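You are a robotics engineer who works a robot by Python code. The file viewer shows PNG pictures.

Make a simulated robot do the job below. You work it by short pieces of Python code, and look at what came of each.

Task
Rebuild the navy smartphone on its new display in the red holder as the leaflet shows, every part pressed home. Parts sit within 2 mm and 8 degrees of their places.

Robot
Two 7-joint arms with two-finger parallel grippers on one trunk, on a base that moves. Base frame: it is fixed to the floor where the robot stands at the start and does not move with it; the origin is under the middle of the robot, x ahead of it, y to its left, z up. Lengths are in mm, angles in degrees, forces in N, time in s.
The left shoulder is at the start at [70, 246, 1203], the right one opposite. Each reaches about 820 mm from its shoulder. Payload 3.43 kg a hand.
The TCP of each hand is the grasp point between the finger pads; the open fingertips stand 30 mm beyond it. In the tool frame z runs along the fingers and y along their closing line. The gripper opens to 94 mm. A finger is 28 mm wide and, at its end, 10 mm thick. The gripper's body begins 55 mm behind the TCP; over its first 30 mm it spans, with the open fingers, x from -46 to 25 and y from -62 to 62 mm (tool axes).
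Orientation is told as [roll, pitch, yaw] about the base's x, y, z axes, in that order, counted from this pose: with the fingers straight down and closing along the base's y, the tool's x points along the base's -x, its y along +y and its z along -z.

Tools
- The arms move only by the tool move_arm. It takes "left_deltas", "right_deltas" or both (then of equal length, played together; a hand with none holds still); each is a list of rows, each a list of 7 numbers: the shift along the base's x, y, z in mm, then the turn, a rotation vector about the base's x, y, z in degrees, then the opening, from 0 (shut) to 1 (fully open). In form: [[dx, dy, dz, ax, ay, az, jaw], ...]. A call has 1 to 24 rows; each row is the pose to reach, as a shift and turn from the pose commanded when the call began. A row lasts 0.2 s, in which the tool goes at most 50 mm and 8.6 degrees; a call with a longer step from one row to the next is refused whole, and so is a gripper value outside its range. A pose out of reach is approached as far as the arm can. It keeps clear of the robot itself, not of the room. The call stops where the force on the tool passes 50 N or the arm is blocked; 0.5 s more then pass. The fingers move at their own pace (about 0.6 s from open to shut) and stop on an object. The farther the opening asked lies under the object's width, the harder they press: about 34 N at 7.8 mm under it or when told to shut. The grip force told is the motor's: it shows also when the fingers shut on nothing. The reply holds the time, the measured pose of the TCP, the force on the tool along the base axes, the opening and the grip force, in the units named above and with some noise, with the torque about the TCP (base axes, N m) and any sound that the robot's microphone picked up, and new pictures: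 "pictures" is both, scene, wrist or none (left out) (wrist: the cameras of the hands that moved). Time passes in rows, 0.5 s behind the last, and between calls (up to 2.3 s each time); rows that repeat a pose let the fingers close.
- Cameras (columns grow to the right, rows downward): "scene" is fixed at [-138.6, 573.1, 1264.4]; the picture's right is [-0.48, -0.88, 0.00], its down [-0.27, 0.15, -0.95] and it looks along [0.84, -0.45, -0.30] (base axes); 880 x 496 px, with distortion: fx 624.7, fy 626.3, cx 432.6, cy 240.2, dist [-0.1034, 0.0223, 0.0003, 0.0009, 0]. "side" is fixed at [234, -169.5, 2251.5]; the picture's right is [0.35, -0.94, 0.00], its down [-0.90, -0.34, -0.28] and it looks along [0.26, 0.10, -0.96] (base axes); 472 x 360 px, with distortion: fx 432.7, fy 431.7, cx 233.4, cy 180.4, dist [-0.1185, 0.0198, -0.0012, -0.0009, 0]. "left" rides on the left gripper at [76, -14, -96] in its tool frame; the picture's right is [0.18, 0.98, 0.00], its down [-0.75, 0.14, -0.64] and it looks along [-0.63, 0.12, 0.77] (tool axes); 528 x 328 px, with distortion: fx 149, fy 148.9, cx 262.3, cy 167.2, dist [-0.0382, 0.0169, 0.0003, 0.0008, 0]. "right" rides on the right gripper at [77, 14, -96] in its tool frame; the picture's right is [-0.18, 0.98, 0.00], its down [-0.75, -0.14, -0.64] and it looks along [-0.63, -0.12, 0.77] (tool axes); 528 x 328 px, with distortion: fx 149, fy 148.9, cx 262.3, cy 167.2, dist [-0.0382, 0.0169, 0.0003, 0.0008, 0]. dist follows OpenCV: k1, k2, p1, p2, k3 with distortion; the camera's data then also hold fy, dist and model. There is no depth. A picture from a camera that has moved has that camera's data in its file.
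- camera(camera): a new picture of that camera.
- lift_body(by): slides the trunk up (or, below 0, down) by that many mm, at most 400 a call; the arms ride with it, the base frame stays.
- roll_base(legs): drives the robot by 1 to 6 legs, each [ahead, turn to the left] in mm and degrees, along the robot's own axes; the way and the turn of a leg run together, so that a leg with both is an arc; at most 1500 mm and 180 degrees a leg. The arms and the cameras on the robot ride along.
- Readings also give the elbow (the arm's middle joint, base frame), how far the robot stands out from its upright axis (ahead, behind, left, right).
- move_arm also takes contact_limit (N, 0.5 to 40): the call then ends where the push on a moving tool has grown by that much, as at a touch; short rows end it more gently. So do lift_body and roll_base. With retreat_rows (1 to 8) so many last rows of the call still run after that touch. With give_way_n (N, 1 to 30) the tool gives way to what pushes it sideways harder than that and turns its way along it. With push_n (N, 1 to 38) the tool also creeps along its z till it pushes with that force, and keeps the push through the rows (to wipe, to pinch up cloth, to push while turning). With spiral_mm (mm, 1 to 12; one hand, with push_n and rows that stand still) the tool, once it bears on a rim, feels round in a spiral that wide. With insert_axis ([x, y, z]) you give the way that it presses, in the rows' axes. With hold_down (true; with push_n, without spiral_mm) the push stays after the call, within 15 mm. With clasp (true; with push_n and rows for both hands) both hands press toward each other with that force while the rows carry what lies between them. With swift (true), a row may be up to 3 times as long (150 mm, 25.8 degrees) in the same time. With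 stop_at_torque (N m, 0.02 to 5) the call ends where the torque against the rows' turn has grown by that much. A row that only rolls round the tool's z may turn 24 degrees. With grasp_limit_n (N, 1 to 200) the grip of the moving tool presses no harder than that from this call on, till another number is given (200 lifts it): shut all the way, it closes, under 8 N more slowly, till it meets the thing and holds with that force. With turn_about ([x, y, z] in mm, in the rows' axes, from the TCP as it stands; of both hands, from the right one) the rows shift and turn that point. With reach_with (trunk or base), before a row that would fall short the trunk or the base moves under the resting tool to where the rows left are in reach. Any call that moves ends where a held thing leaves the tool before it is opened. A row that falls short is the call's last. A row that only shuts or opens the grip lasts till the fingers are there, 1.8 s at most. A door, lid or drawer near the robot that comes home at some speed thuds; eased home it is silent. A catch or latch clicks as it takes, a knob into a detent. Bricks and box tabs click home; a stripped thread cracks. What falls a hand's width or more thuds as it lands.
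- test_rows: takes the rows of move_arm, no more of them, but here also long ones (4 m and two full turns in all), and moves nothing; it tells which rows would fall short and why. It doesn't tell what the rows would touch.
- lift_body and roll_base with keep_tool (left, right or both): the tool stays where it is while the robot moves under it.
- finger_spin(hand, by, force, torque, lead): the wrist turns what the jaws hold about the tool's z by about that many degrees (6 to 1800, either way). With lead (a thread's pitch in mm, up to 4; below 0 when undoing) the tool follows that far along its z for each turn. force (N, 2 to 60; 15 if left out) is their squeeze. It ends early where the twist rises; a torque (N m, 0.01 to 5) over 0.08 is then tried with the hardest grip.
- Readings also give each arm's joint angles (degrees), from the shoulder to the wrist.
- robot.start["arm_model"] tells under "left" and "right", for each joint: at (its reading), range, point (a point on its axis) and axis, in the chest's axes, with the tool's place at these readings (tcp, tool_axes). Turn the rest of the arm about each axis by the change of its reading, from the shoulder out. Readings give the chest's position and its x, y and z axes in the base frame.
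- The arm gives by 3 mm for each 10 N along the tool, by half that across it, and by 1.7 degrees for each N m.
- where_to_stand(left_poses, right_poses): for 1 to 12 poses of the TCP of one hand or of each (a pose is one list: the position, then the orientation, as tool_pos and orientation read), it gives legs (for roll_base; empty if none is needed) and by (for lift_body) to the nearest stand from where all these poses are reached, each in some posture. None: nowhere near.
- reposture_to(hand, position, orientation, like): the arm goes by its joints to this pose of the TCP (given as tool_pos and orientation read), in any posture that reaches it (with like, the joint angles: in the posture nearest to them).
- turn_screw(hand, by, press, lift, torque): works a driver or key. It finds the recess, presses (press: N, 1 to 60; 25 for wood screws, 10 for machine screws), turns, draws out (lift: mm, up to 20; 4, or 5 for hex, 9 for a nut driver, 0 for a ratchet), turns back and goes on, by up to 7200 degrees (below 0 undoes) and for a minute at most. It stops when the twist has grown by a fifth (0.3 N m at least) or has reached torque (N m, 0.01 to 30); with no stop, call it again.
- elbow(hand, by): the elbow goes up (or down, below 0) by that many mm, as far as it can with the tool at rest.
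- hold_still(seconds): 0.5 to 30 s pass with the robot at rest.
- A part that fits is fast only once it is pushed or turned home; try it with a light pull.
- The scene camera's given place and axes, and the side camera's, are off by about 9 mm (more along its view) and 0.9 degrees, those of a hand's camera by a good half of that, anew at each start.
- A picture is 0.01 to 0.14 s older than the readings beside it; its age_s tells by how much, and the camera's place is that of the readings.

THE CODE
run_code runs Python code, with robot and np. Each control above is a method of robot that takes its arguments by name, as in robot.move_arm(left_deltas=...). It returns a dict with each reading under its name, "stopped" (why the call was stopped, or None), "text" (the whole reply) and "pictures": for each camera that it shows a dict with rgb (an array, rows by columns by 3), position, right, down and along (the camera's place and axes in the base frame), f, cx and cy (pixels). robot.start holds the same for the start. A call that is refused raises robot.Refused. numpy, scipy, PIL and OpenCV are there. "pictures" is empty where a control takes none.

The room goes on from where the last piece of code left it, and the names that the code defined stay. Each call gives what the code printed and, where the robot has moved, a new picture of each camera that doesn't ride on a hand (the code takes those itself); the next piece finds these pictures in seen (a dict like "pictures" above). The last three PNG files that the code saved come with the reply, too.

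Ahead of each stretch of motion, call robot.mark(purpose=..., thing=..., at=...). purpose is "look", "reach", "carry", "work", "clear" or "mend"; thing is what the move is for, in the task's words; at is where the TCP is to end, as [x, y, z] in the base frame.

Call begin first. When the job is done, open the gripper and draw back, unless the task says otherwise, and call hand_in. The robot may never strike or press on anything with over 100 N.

Request:
begin()

```text
The code runs in /workdir/runs/start0.
time_s: 0.0
left_tool_pos: [582.8, 61.9, 1138.8]
left_orientation: [0.0, 0.0, 0.0]
left_contact_force: [0.8, 0.1, -0.5]
left_ft_torque: [-0.03, 0.02, -0.02]
left_opening: 94.2
left_grip_force: 0.0
left_joint angles: [136.6, -5.8, 25.8, 64.5, 11.8, -88.1, 52.7]
left_elbow: [286.6, 204.2, 1395.1]
right_tool_pos: [376.1, -290.4, 1061.6]
right_orientation: [0.1, 0.0, -0.1]
right_contact_force: [0.4, -0.3, 0.4]
right_ft_torque: [0.03, 0.02, 0.01]
right_opening: 93.9
right_grip_force: 0.1
right_joint angles: [169.2, -16.7, -14.1, 131.8, 40.7, -52.1, -17.6]
right_elbow: [148.3, -169.7, 1470.9]
trunk travel left (down, up): [-783.0, 57.0]
robot x, y, heading: [-1.8, -0.7, -0.2]
stands out: [644.0, 272.0, 309.0, 353.0]
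chest position: [-0.7, -0.3, 1202.2]
chest axes: [[1.0, 0.0, -0.0001], [0.0, 1.0, 0.0001], [0.0001, -0.0001, 1.0]]
at 0 s; pictures: scene, side
```

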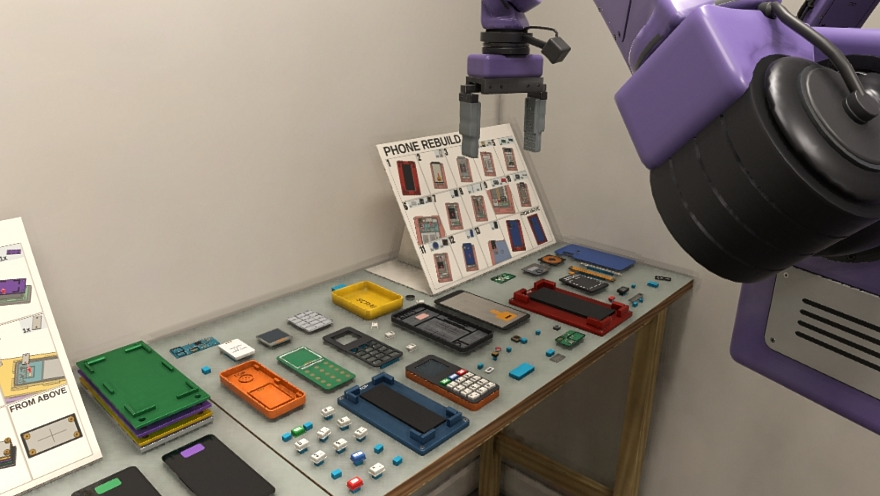

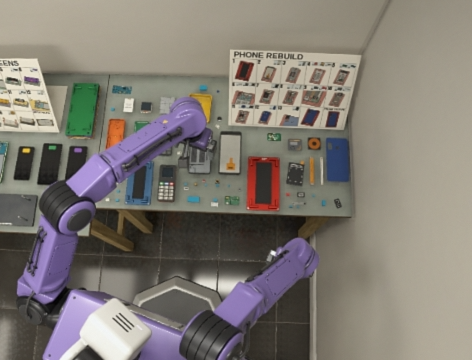

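```python
import cv2, json
from PIL import Image
print(robot.start.keys())
for k,v in robot.start['pictures'].items():
    print(k,{a:(b if a!='rgb' else b.shape) for a,b in v.items()})
print(robot.start['arm_model'])
def save(im,name,s=1,box=None,interp=cv2.INTER_CUBIC):
    if box: im=im[box[1]:box[3],box[0]:box[2]]
    if s!=1: im=cv2.resize(im,None,fx=s,fy=s,interpolation=interp)
    Image.fromarray(np.clip(im,0,255).astype(np.uint8)).save(name)
r=robot.camera(camera='left'); print(r.keys()); print(r['text'])
L0=r['pictures']['left']
R0=robot.camera(camera='right')['pictures']['right']
save(L0['rgb'],'l.png',3); save(R0['rgb'],'r.png',3)
save(robot.start['pictures']['scene']['rgb'],'s.png',4,(360,110,700,370))
```

```text
dict_keys(['stopped', 'text', 'time_s', 'left_tool_pos', 'left_orientation', 'left_contact_force', 'left_ft_torque', 'left_opening', 'left_grip_force', 'left_joint angles', 'left_elbow', 'right_tool_pos', 'right_orientation', 'right_contact_force', 'right_ft_torque', 'right_opening', 'right_grip_force', 'right_joint angles', 'right_elbow', 'trunk travel left (down, up)', 'robot x, y, heading', 'stands out', 'chest position', 'chest axes', 'pictures', 'arm_model'])
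scene {'position': array([-138.6,  573.1, 1264.4]), 'right': array([-0.4772, -0.8788,  0.    ]), 'down': array([-0.2677,  0.1453, -0.9525]), 'along': array([ 0.8371, -0.4545, -0.3046]), 'f': 624.7, 'cx': 432.6, 'cy': 240.2, 'fy': 626.3, 'dist': array([-0.1034,  0.0223,  0.0003,  0.0009,  0.    ]), 'model': 'radial', 'age_s': 0.048, 'rgb': (496, 880, 3)}
right {'position': array([ 299. , -277.8, 1158.7]), 'right': array([ 1.845e-01,  9.829e-01, -8.000e-04]), 'down': array([ 0.7532, -0.1408,  0.6426]), 'along': array([ 0.6314, -0.1191, -0.7662]), 'f': 149.0, 'cx': 262.3, 'cy': 167.2, 'fy': 148.9, 'dist': array([-0.0382,  0.0169,  0.0003,  0.0008,  0.    ]), 'model': 'radial', 'age_s': 0.035, 'rgb': (328, 528, 3)}
left {'position': array([ 507.7,   48.6, 1234.7]), 'right': array([-0.1826,  0.9832,  0.0011]), 'down': array([0.755 , 0.1395, 0.6406]), 'along': array([ 0.6297,  0.1177, -0.7678]), 'f': 149.0, 'cx': 262.3, 'cy': 167.2, 'fy': 148.9, 'dist': array([-0.0382,  0.0169,  0.0003,  0.0008,  0.    ]), 'model': 'radial', 'age_s': 0.026, 'rgb': (328, 528, 3)}
side {'position': array([ 234. , -169.5, 2251.5]), 'right': array([ 0.3504, -0.9366,  0.    ]), 'down': array([-0.8994, -0.3364, -0.2791]), 'along': array([ 0.2614,  0.0978, -0.9603]), 'f': 432.7, 'cx': 233.4, 'cy': 180.4, 'fy': 431.7, 'dist': array([-0.1185,  0.0198, -0.0012, -0.0009,  0.    ]), 'model': 'radial', 'age_s': 0.037, 'rgb': (360, 472, 3)}
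{'left': {'at': [136.62, -5.77, 25.85, 64.46, 11.77, -88.13, 52.71], 'range': [[-66.0, 170.0], [-23.0, 147.0], [-147.0, 147.0], [2.0, 144.0], [-164.0, 164.0], [-164.0, 164.0], [-172.0, 172.0]], 'point': [[69.8, 177.1, 0.1], [69.8, 246.3, 0.1], [129.2, 237.6, 62.9], [286.2, 204.4, 190.2], [388.3, 160.7, 188.5], [583.3, 61.8, 126.0], [583.3, 61.8, 71.0]], 'axis': [[0.0, -1.0, 0.0001], [-0.7269, 0.0, 0.6868], [-0.6833, 0.1005, -0.7232], [0.379, 0.8954, -0.2337], [-0.8576, 0.4347, 0.2747], [-0.6889, -0.5246, 0.5001], [0.0, 0.0, 1.0]], 'slides': [False, False, False, False, False, False, False], 'tcp': [583.4, 61.8, -64.0], 'tool_axes': [[-1.0, -0.0001, 0.0], [-0.0001, 1.0, 0.0], [0.0, 0.0, -1.0]]}, 'right': {'at': [169.25, -16.73, -14.11, 131.81, 40.74, -52.07, -17.58], 'range': [[-66.0, 170.0], [-23.0, 147.0], [-147.0, 147.0], [2.0, 144.0], [-164.0, 164.0], [-164.0, 164.0], [-172.0, 172.0]], 'point': [[69.8, -177.0, 0.1], [69.8, -246.2, 0.1], [85.3, -221.2, 81.8], [150.2, -169.8, 269.2], [237.5, -207.2, 211.7], [374.2, -290.4, 50.1], [374.2, -290.5, -4.9]], 'axis': [[0.0, -1.0, 0.0001], [0.9825, 0.0, -0.1865], [0.1786, 0.2879, 0.9409], [0.1874, 0.9288, -0.3198], [0.6009, -0.366, -0.7106], [-0.2615, -0.8257, -0.4998], [0.0004, -0.0006, -1.0]], 'slides': [False, False, False, False, False, False, False], 'tcp': [374.3, -290.5, -139.9], 'tool_axes': [[-1.0, 0.0003, -0.0004], [0.0003, 1.0, -0.0006], [0.0004, -0.0006, -1.0]]}}
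dict_keys(['stopped', 'text', 'taken', 'pictures'])
taken
at 0 s; pictures: l.png, r.png, s.png
```

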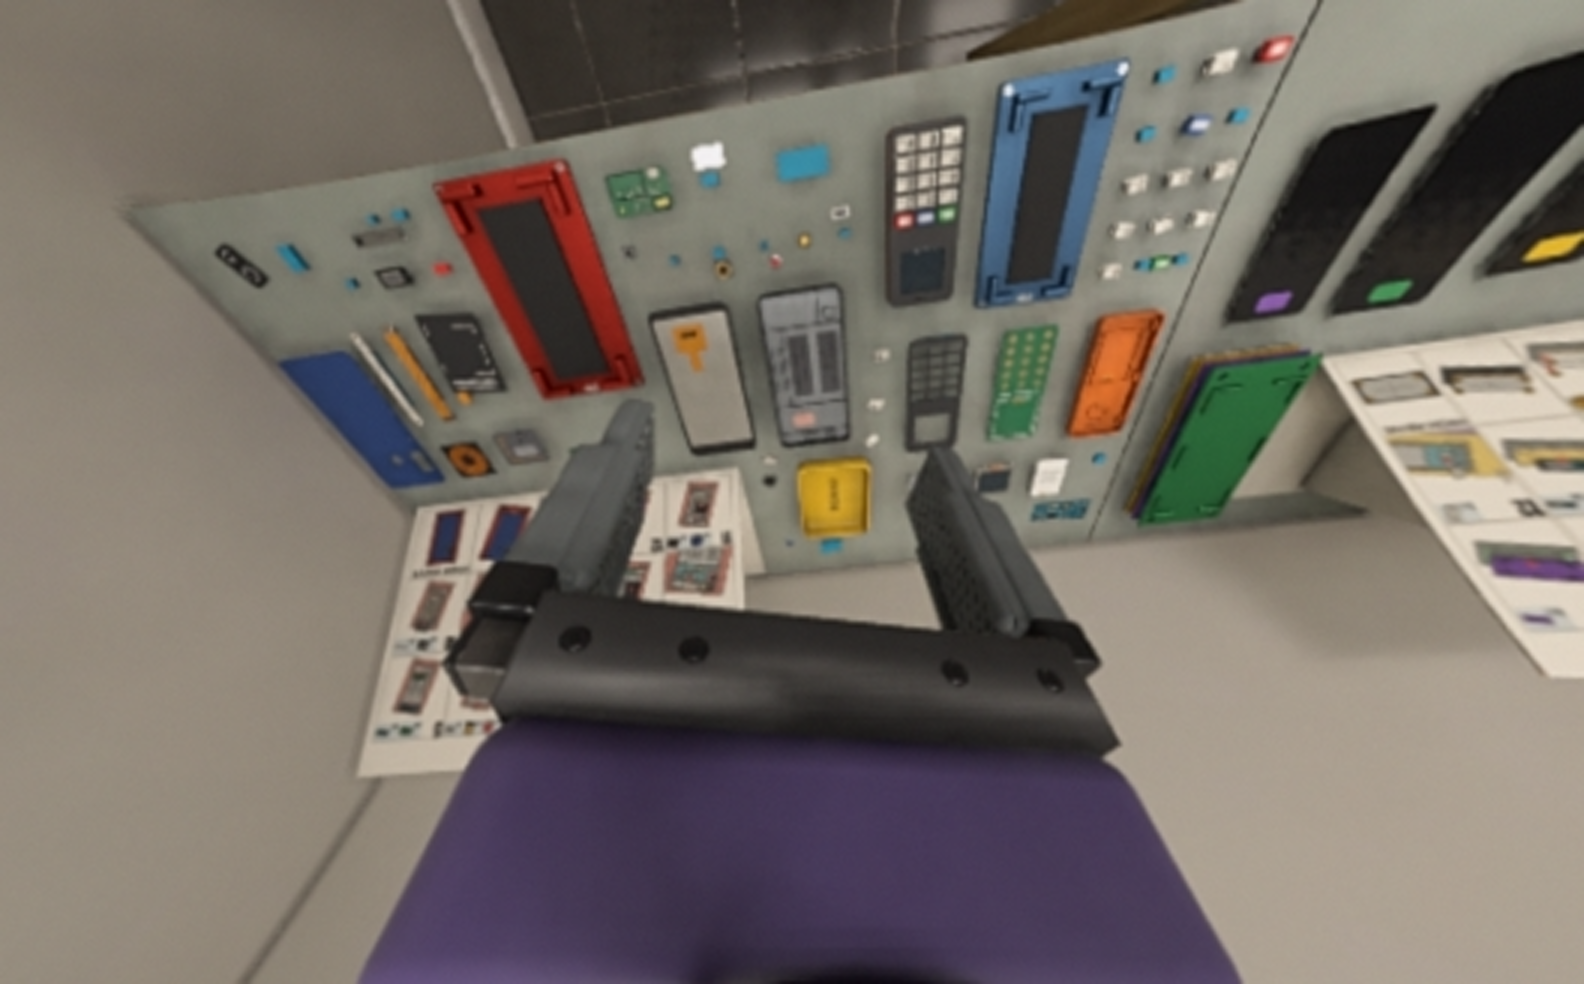

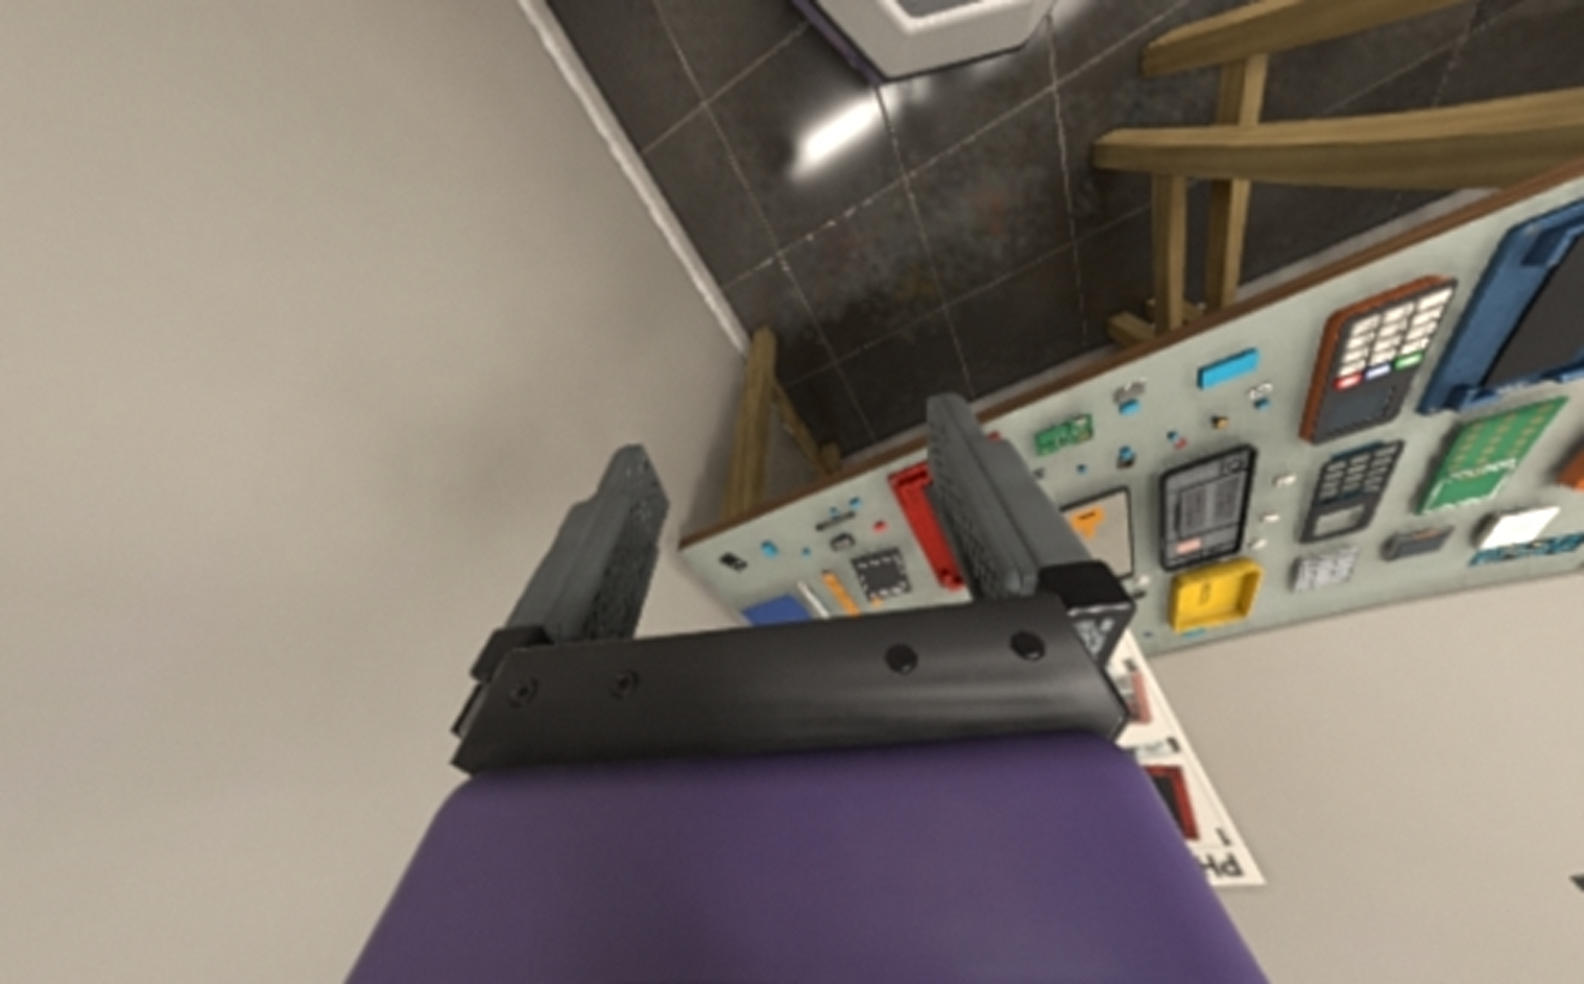

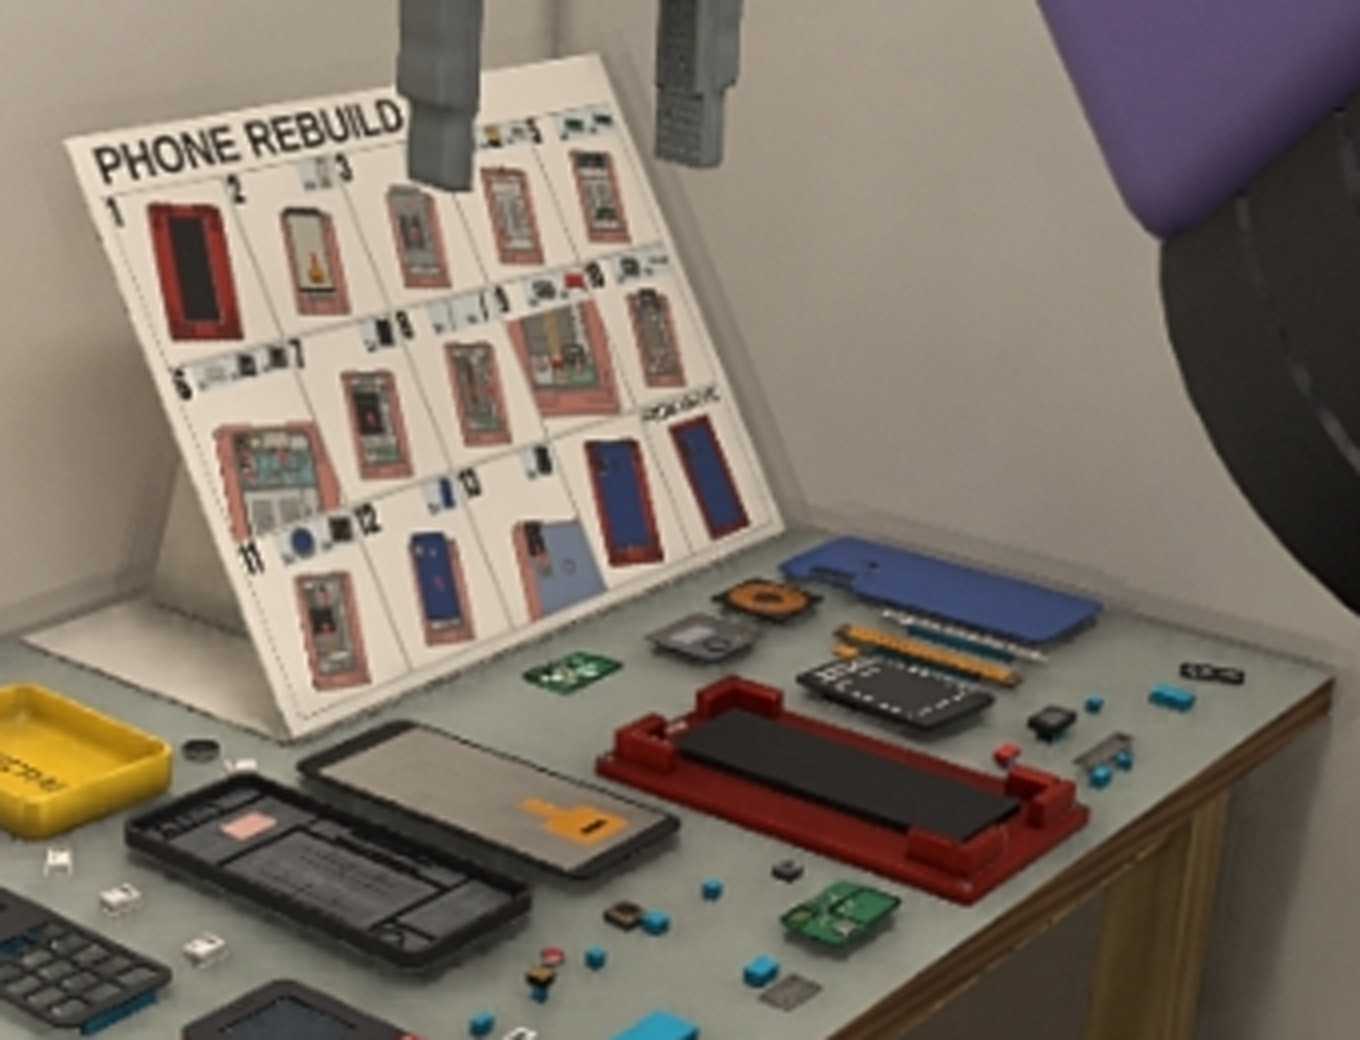

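```python
from scipy.spatial.transform import Rotation as Rot
from scipy.optimize import least_squares
def grab(c,n=8):
    ps=[robot.camera(camera=c)['pictures'][c] for i in range(n)]
    p=dict(ps[-1]); p['rgb']=np.mean([q['rgb'].astype(np.float32) for q in ps],0)
    for k in ['position','right','down','along']:
        p[k]=np.mean([q[k] for q in ps],0)
    p['_sd']=np.std([q['position'] for q in ps],0)
    return p
def Kof(p): return np.array([[p['f'],0,p['cx']],[0,p['fy'],p['cy']],[0,0,1.]])
def Rof(p):
    M=np.array([p['right'],p['down'],p['along']],float); u,s,vt=np.linalg.svd(M); return u@vt
def proj(p,X):
    X=np.asarray(X,float); sh=X.shape[:-1]
    c=(X.reshape(-1,3)-p['position'])@Rof(p).T
    z=np.maximum(c[:,2],1e-3)
    x=c[:,0]/z;y=c[:,1]/z;k1,k2,p1,p2,k3=p['dist'];r2=x*x+y*y
    d=1+k1*r2+k2*r2*r2
    xd=x*d+2*p1*x*y+p2*(r2+2*x*x); yd=y*d+p1*(r2+2*y*y)+2*p2*x*y
    return np.stack([xd*p['f']+p['cx'],yd*p['fy']+p['cy']],-1).reshape(*sh,2)
def ray(p,uv):
    uv=np.asarray(uv,float).reshape(-1,1,2)
    n=cv2.undistortPointsIter(uv,Kof(p),np.array(p['dist'],float),None,None,(3,100,1e-9)).reshape(-1,2)
    d=np.c_[n,np.ones(len(n))]@Rof(p); return d/np.linalg.norm(d,axis=1)[:,None]
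def onz(p,uv,z):
    d=ray(p,uv); t=(z-p['position'][2])/d[:,2]; return (p['position']+d*t[:,None]).squeeze()
def tri(obs):
    A=np.zeros((3,3));b=np.zeros(3)
    for p,uv in obs:
        d=ray(p,uv)[0];M=np.eye(3)-np.outer(d,d);A+=M;b+=M@p['position']
    X=np.linalg.solve(A,b); return X,[np.round(proj(p,X)-uv,1) for p,uv in obs]
np.set_printoptions(precision=2,suppress=True,linewidth=160)
S0=grab('scene',16);D0=grab('side',16);L0=grab('left',16);R0=grab('right',16)
print(L0['_sd'],L0['position'],R0['position'])
save(S0['rgb'],'s.png',5,(370,115,570,300),cv2.INTER_LANCZOS4)
save(D0['rgb'],'d.png',7,(170,40,370,225),cv2.INTER_LANCZOS4)
save(S0['rgb'],'s2.png',4,(320,225,700,420),cv2.INTER_LANCZOS4)
print(robot.hold_still.__doc__)
```

```text
[0. 0. 0.] [ 507.7   48.6 1234.7] [ 299.  -277.8 1158.7]
None
at 0 s; pictures: s.png, d.png, s2.png
```

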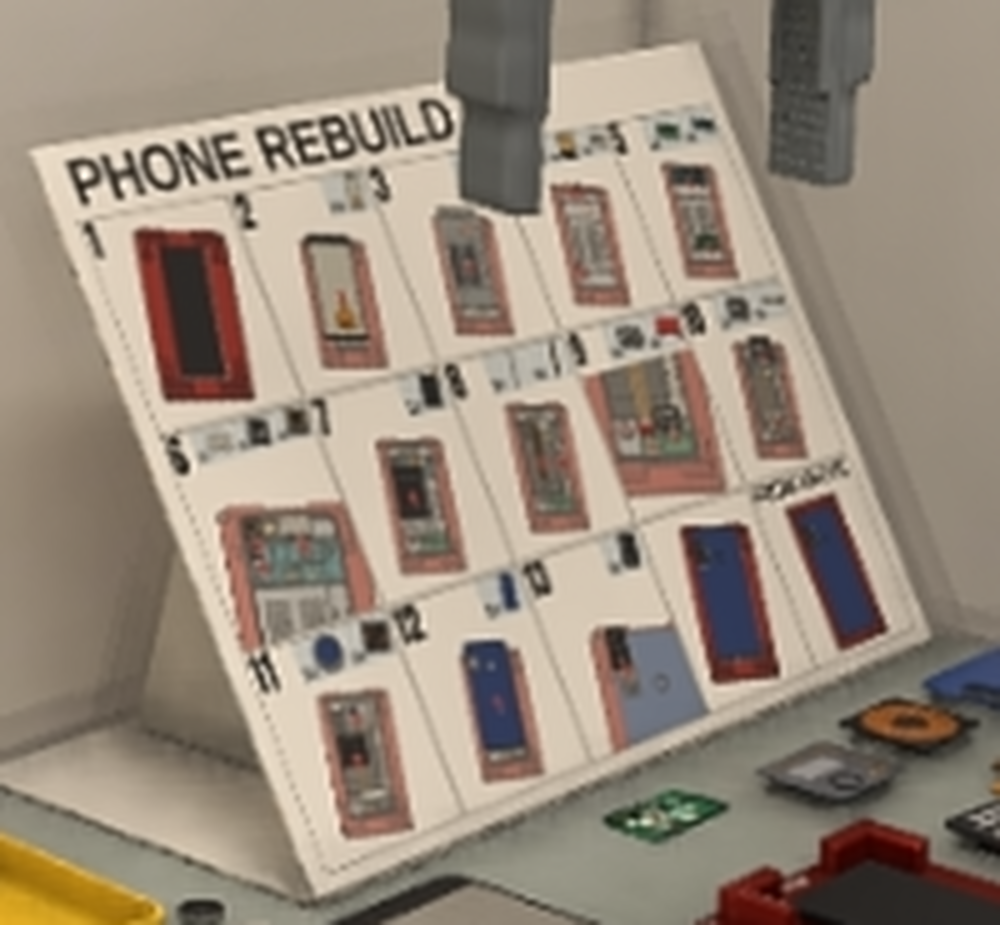

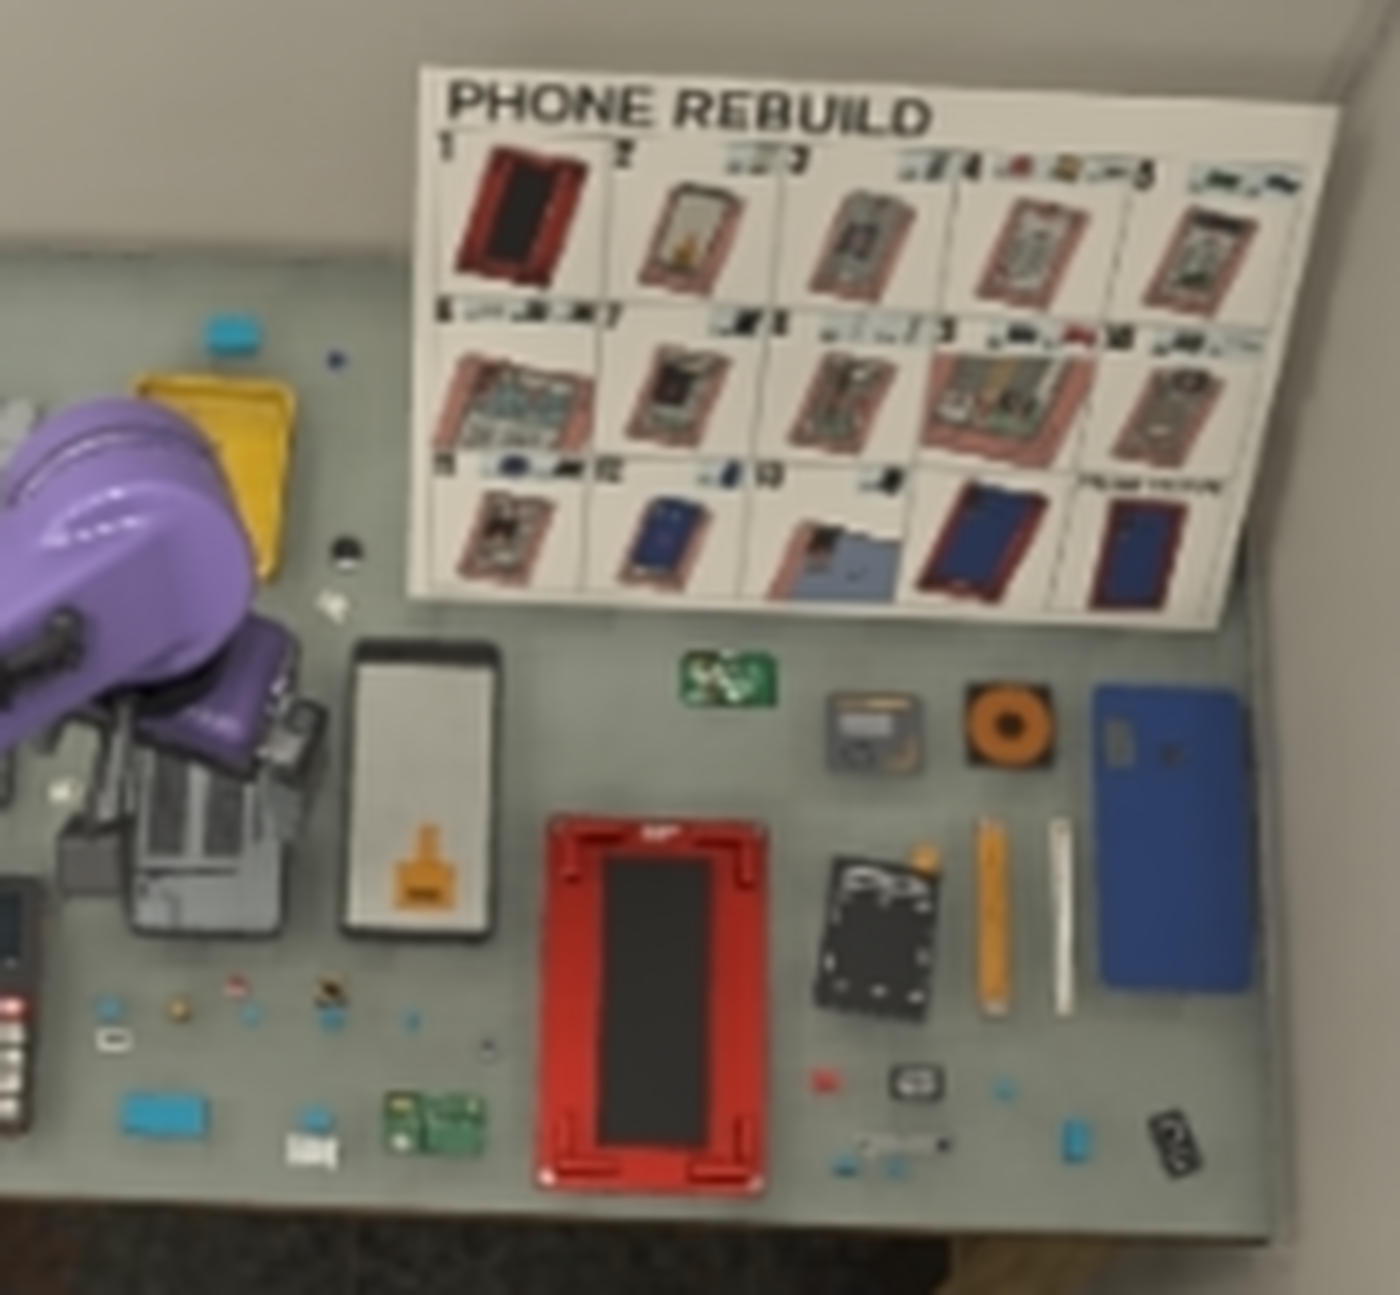

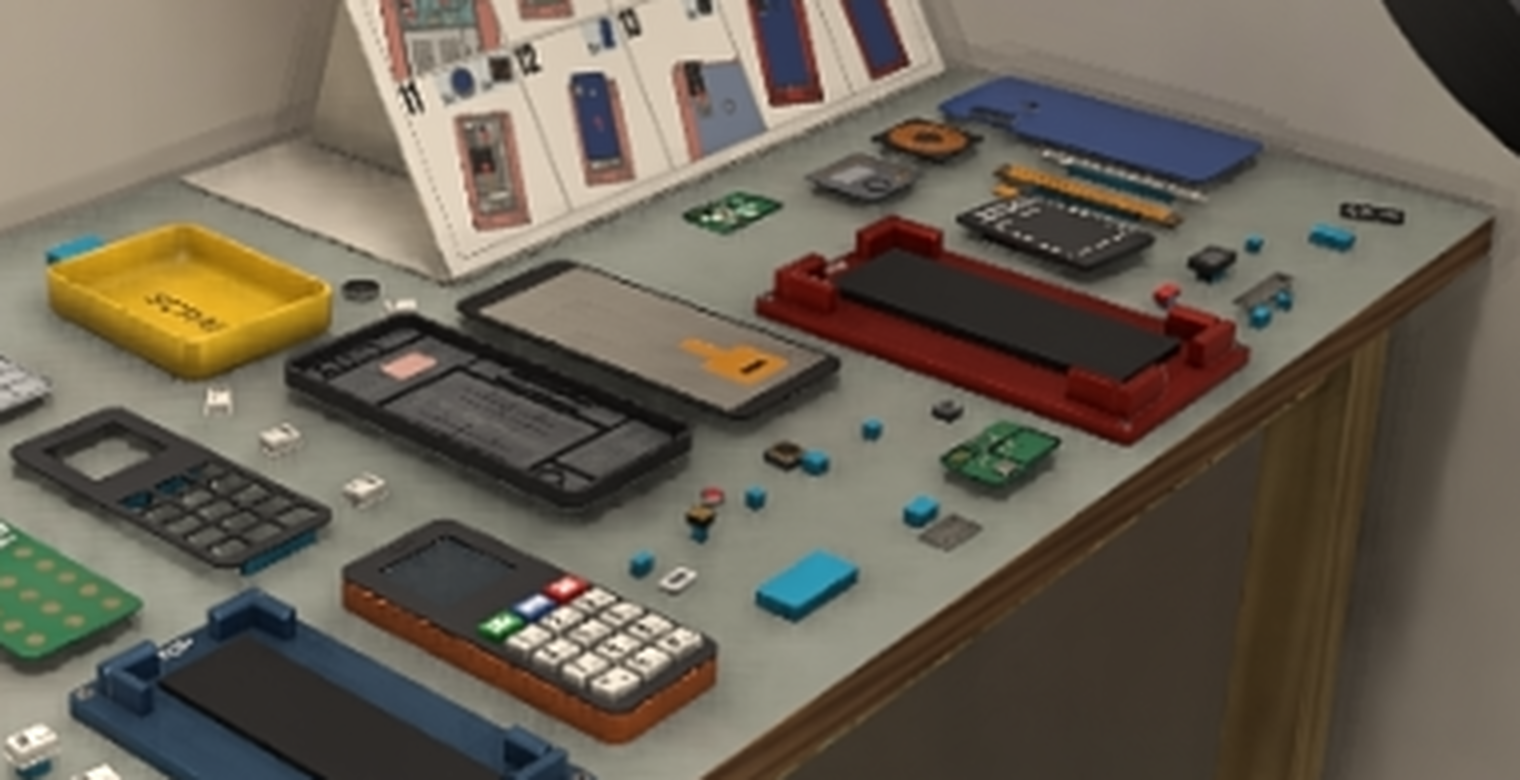

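```python
import time
def dd(x,y): return np.array([170+(x+.5)/7-.5,40+(y+.5)/7-.5])
def s1(x,y): return np.array([370+(x+.5)/5-.5,115+(y+.5)/5-.5])
def s2(x,y): return np.array([320+(x+.5)/4-.5,225+(y+.5)/4-.5])
def l3(x,y): return np.array([(x+.5)/3-.5,(y+.5)/3-.5])
pts={'leafTL':[(S0,s1(30,151)),(D0,dd(421,65))],
'leafTR':[(S0,s1(696,42)),(D0,dd(1341,104)),(L0,l3(358,777))],
'leafBL':[(S0,s1(316,897)),(D0,dd(408,597)),(L0,l3(738,468))],
'leafBR':[(S0,s1(932,636)),(D0,dd(1218,629)),(L0,l3(416,507))],
'tabcorner':[(S0,s2(1494,216)),(D0,dd(1268,1240)),(L0,l3(128,211)),(R0,l3(679,545))],
'red':[(S0,s2(1168,291)),(D0,dd(825,1082)),(L0,l3(443,269)),(R0,l3(880,526))],
'bigblue':[(S0,s2(807,576)),(D0,dd(164,1115)),(L0,l3(803,161)),(R0,l3(1228,365))],
'coil':[(S0,s2(927,137)),(D0,dd(1010,725)),(L0,l3(467,459))],
'holdBL':[(S0,s2(1130,425)),(D0,dd(538,1188)),(L0,l3(566,160))],
'holdBR':[(S0,s2(1250,349)),(D0,dd(768,1194)),(L0,l3(433,184))],
'holdTL':[(S0,s2(756,298)),(D0,dd(548,817)),(L0,l3(642,384))],
}
P={}
for k,o in pts.items():
    P[k],e=tri(o); print(k,P[k],e)
```

```text
leafTL [ 949.83  108.39 1078.36] [array([-1.6, -0.8]), array([0.6, 0.9])]
leafTR [1077.07 -286.91 1078.  ] [array([-1.6,  1.2]), array([0.8, 2. ]), array([-0.5,  2.3])]
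leafBL [810.9   57.57 816.07] [array([-0.2, -1.2]), array([2.6, 1.5]), array([3. , 0.5])]
leafBR [ 935.18 -332.82  823.85] [array([-1.1, -1.4]), array([0.9, 1.7]), array([1.4, 0.3])]
tabcorner [ 645.13 -458.88  803.03] [array([-1.9,  0.4]), array([3.5, 1.9]), array([-0.6, -5.2]), array([3.3, 2.6])]
red [ 645.11 -229.89  807.89] [array([-1.9,  0.8]), array([4.2, 1.7]), array([ 0.8, -1.7]), array([3.7, 1. ])]
bigblue [518.02  70.06 800.14] [array([-1.8,  2.4]), array([4.2, 1.5]), array([ 3.1, -0.4]), array([3.8, 1. ])]
coil [ 846.61 -248.37  824.43] [array([-1.1, -1.8]), array([1.1, 1.7]), array([1.8, 0.2])]
holdBL [ 544.81 -108.26  815.9 ] [array([-3.7, -2.1]), array([2.2, 0.7]), array([ 2. , -2.7])]
holdBR [ 579.96 -212.85  813.87] [array([-3.3, -2.4]), array([1.7, 1. ]), array([ 1.8, -2. ])]
holdTL [721.43 -49.58 819.72] [array([-1.1, -2.4]), array([2.2, 1.6]), array([ 3.1, -0. ])]
at 0 s; pictures: none, as the robot has not moved
```

```python
TH=np.radians(18.0); O=np.array([645.,-459.,0])
U=np.array([np.sin(TH),-np.cos(TH),0]);V=np.array([np.cos(TH),np.sin(TH),0]);Z=np.array([0,0,1.])
def T2B(t): t=np.asarray(t,float); return O+t[...,0:1]*U+t[...,1:2]*V+t[...,2:3]*Z
def B2T(b): d=np.asarray(b,float)-O; return np.stack([d@U,d@V,d@Z],-1)
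def ortho(p,u0,u1,v0,v1,z,s,grid=0,im=None):
    us=u0+(np.arange(int((u1-u0)*s))+.5)/s; vs=v1-(np.arange(int((v1-v0)*s))+.5)/s
    uu,vv=np.meshgrid(us,vs); X=T2B(np.stack([uu,vv,np.full_like(uu,z)],-1))
    m=proj(p,X).astype(np.float32)
    out=cv2.remap((p['rgb'] if im is None else im).astype(np.float32),m[...,0],m[...,1],cv2.INTER_LANCZOS4)
    out=np.clip(out,0,255).astype(np.uint8).copy()
    if grid:
        for u in np.arange(np.ceil(u0/grid)*grid,u1,grid):
            x=int((u-u0)*s); cv2.line(out,(x,0),(x,10),(255,255,0),1); cv2.putText(out,'%g'%u,(x-14,22),0,.4,(255,255,0),1)
            for v in np.arange(np.ceil(v0/grid)*grid,v1,grid):
                y=int((v1-v)*s); cv2.circle(out,(x,y),1,(255,255,0),-1)
        for v in np.arange(np.ceil(v0/grid)*grid,v1,grid):
            y=int((v1-v)*s); cv2.line(out,(0,y),(10,y),(255,255,0),1); cv2.putText(out,'%g'%v,(12,y+4),0,.4,(255,255,0),1)
    return out
save(ortho(L0,-750,50,-40,500,805,2,50),'l.png')
save(ortho(D0,-750,50,-40,500,805,2,50),'d.png')
save(D0['rgb'],'d2.png',4,(0,130,400,360))
for k in P: print(k,B2T(P[k]))
print(B2T([0,0,0]))
for n,uv,z in [('basefront',(880,82),150),('basefront2',(1025,45),150),('foot1',(1098,150),0),('foot2',(1147,60),0),('footR',(765,330),0),('skirt',(755,345),0),('skirt2',(530,0),0)]:
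    print(n,onz(R0,l3(*uv),z),B2T(onz(R0,l3(*uv),z)))
```

```text
leafTL [-445.42  465.25 1078.36]
leafTR [ -30.15  464.1  1078.  ]
leafBL [-440.02  317.41  816.07]
leafBR [-30.33 314.97 823.85]
tabcorner [ -0.07   0.16 803.03]
red [-217.86   70.9   807.89]
bigblue [-542.41   42.72  800.14]
coil [-138.02  256.83  824.43]
holdBL [-364.53   13.1   815.9 ]
holdBR [-254.2    14.21  813.87]
holdTL [-365.76  199.21  819.72]
[-635.85 -471.59    0.  ]
basefront [ 259.1  -115.69  150.  ] [-445.76 -260.92  150.  ]
basefront2 [259.23 114.21 150.  ] [-664.37 -189.76  150.  ]
foot1 [438.27 344.29   0.  ] [-827.86   51.62    0.  ]
foot2 [317.94 397.07   0.  ] [-915.24  -46.52    0.  ]
footR [ 674.41 -409.14    0.  ] [-38.33  43.38   0.  ]
skirt [ 707.74 -443.31    0.  ] [ 4.47 64.52  0.  ]
skirt2 [  36.08 -691.63    0.  ] [  33.08 -651.      0.  ]
at 0 s; pictures: l.png, d.png, d2.png
```

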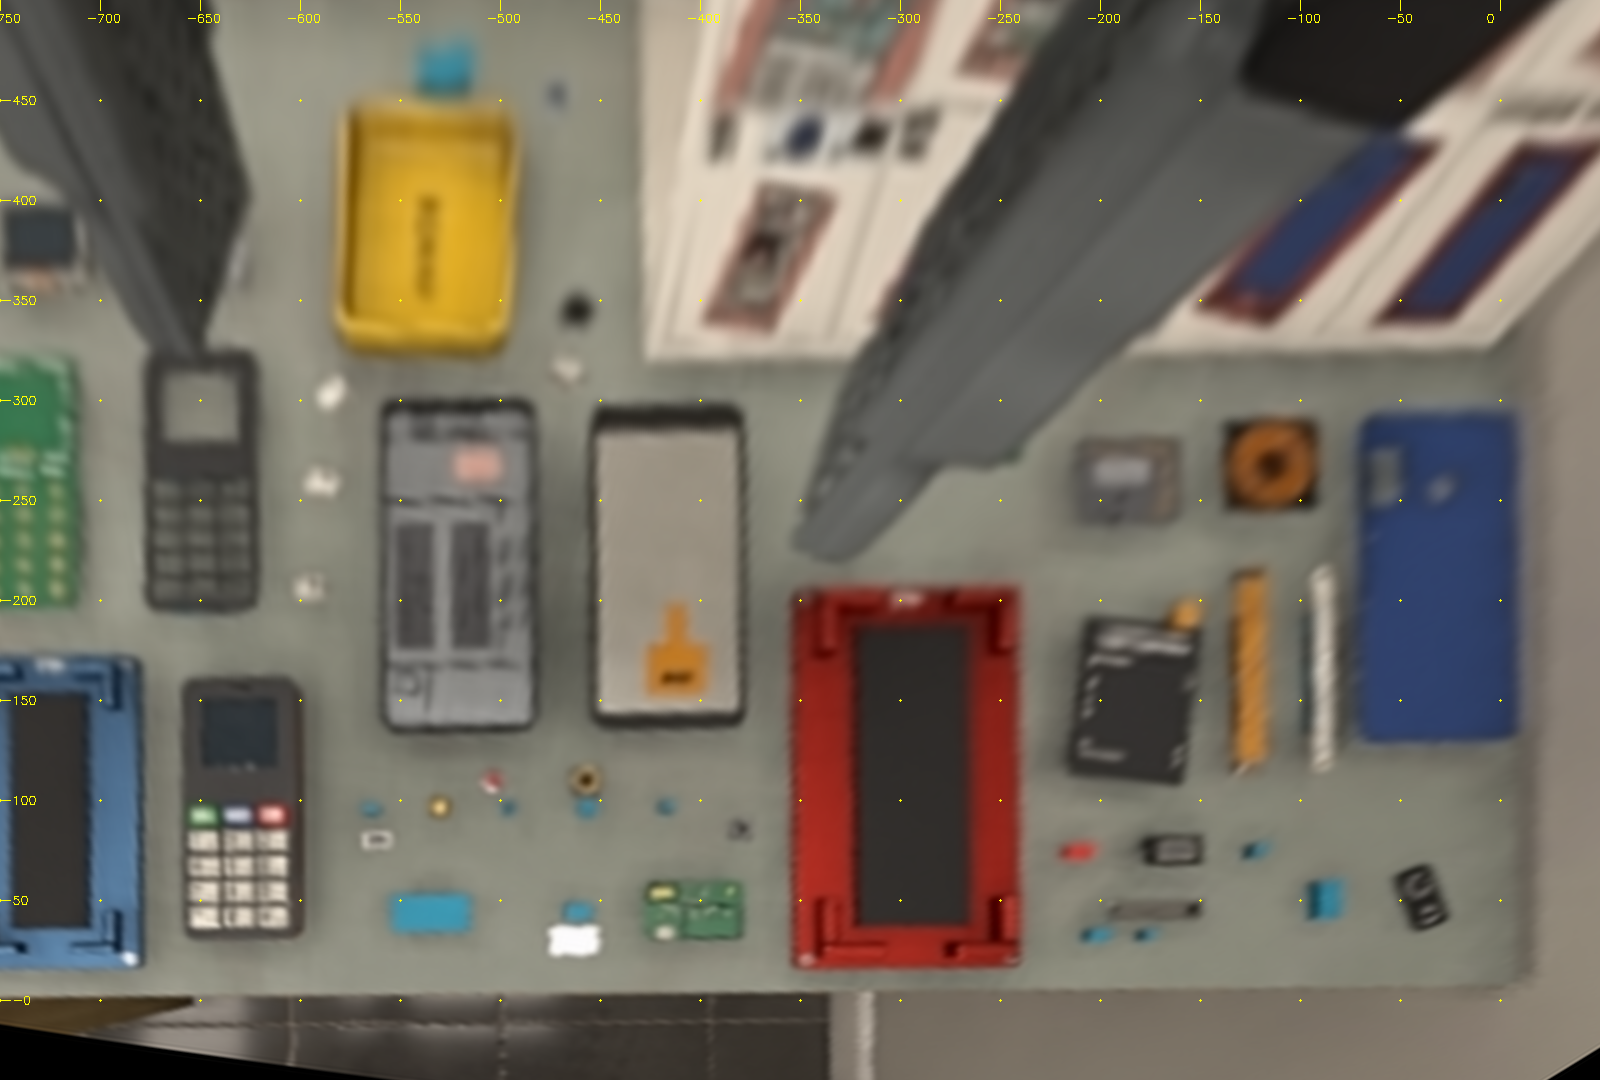

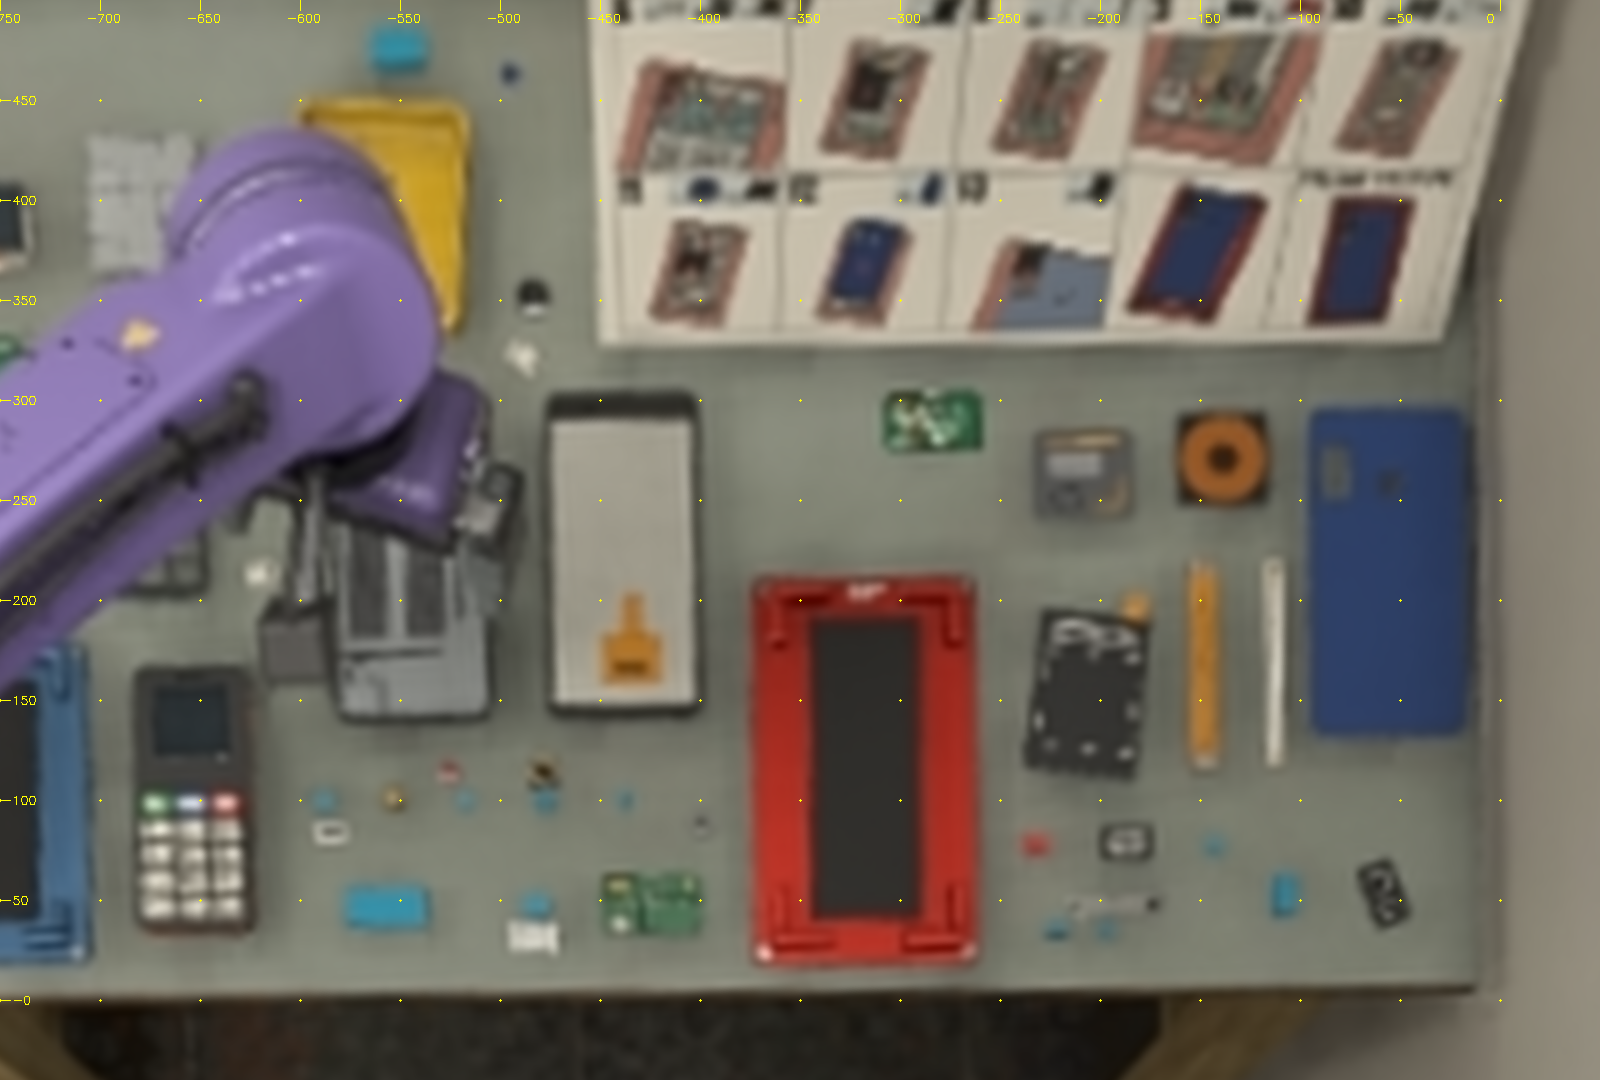

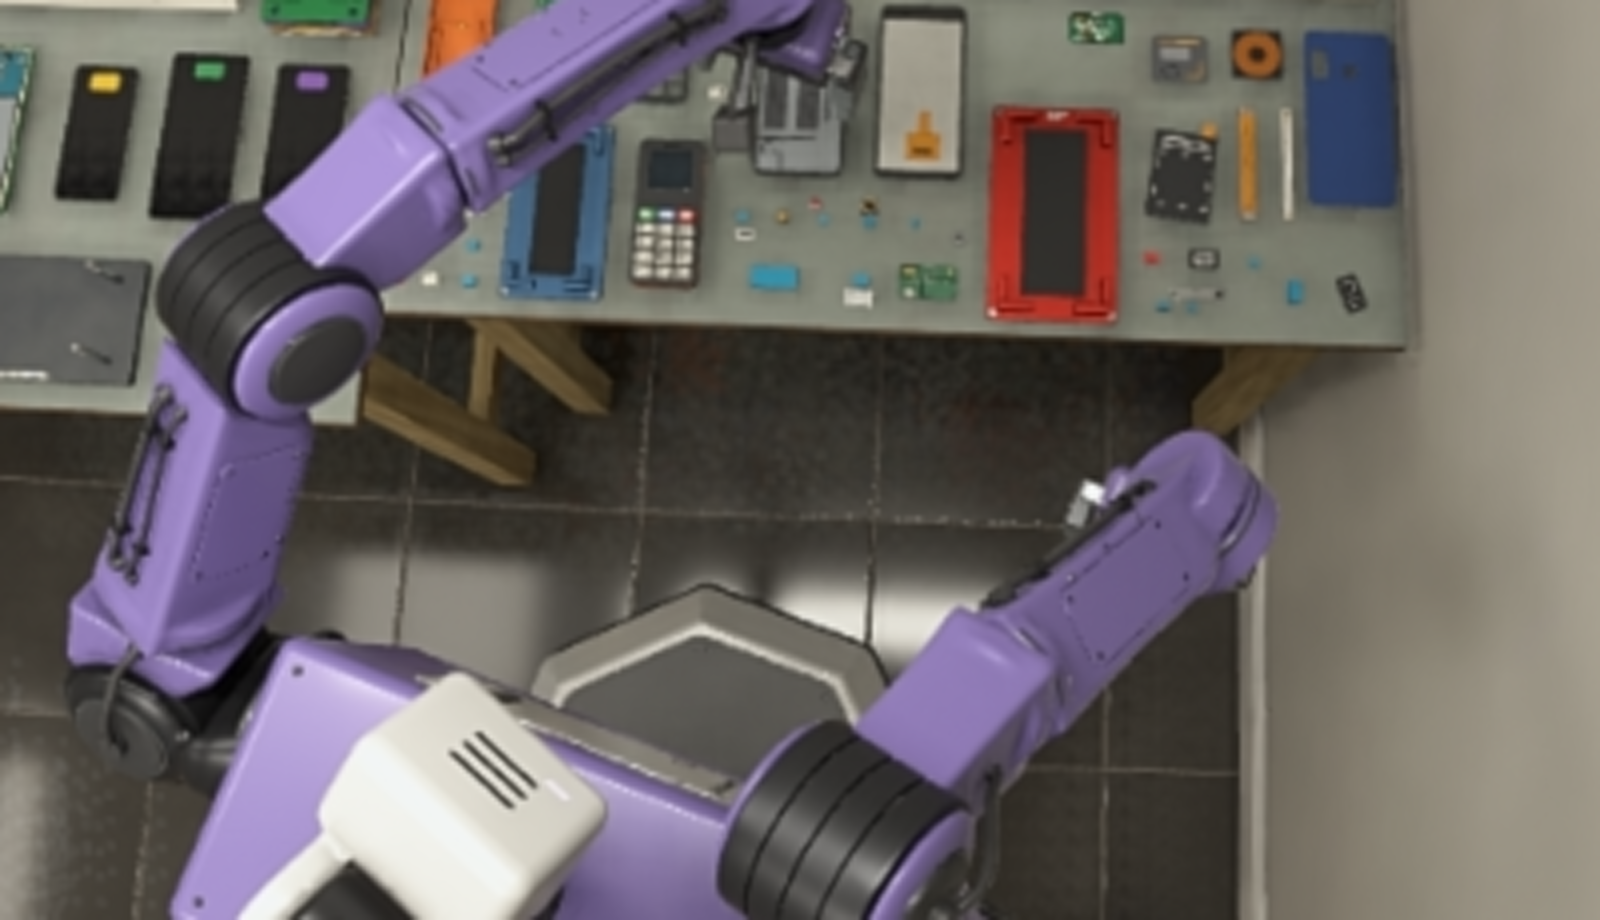

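```python
def legs_end(legs):
    x=y=h=0
    for d,t in legs:
        t=np.radians(t); c=d*np.sinc(t/2/np.pi); x+=c*np.cos(h+t/2); y+=c*np.sin(h+t/2); h+=t
    return x,y,np.degrees(h)
legs=[[105,-28],[105,46]]
e=legs_end(legs); print(e,B2T([e[0],e[1],0]))
LOG=[]
robot.mark(purpose='reach',thing='work place before the red holder',at=T2B([-230,76,1062]).tolist())
r=robot.roll_base(legs=legs); print(r['text'])
R1=grab('right',12); L1=grab('left',12)
save(R1['rgb'],'r.png',3); save(L1['rgb'],'l.png',3)
print(R1['position'],B2T(R1['position']))
```

```text
(np.float64(202.68399824537104), np.float64(-34.057330270884286), np.float64(18.0)) [-540.83 -289.35    0.  ]
time_s: 4.1
left_tool_pos: [737.0, 207.4, 1138.8]
left_orientation: [0.1, 0.1, 18.3]
left_contact_force: [-0.5, -0.8, 0.0]
left_ft_torque: [-0.01, -0.01, -0.03]
left_opening: 94.2
left_grip_force: 0.1
left_joint angles: [136.7, -5.8, 25.8, 64.6, 11.8, -88.1, 52.7]
left_elbow: [411.1, 250.2, 1390.6]
right_tool_pos: [648.6, -193.4, 1062.6]
right_orientation: [0.0, 0.1, 18.2]
right_contact_force: [-0.1, 0.2, 0.0]
right_ft_torque: [0.01, 0.01, 0.02]
right_opening: 93.9
right_grip_force: 0.1
right_joint angles: [169.2, -16.7, -14.1, 131.9, 40.7, -51.9, -17.6]
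right_elbow: [398.5, -148.5, 1467.4]
trunk travel left (down, up): [-783.0, 57.0]
robot x, y, heading: [202.1, -33.1, 18.5]
stands out: [643.0, 272.0, 309.0, 353.0]
chest position: [202.1, -34.2, 1203.3]
chest axes: [[0.9496, 0.3136, 0.0002], [-0.3136, 0.9496, 0.0005], [0.0, -0.0005, 1.0]]
[ 571.9 -203.3 1157.8] [-265.77    9.49 1157.8 ]
at 4 s; pictures: scene, side, r.png, l.png
```

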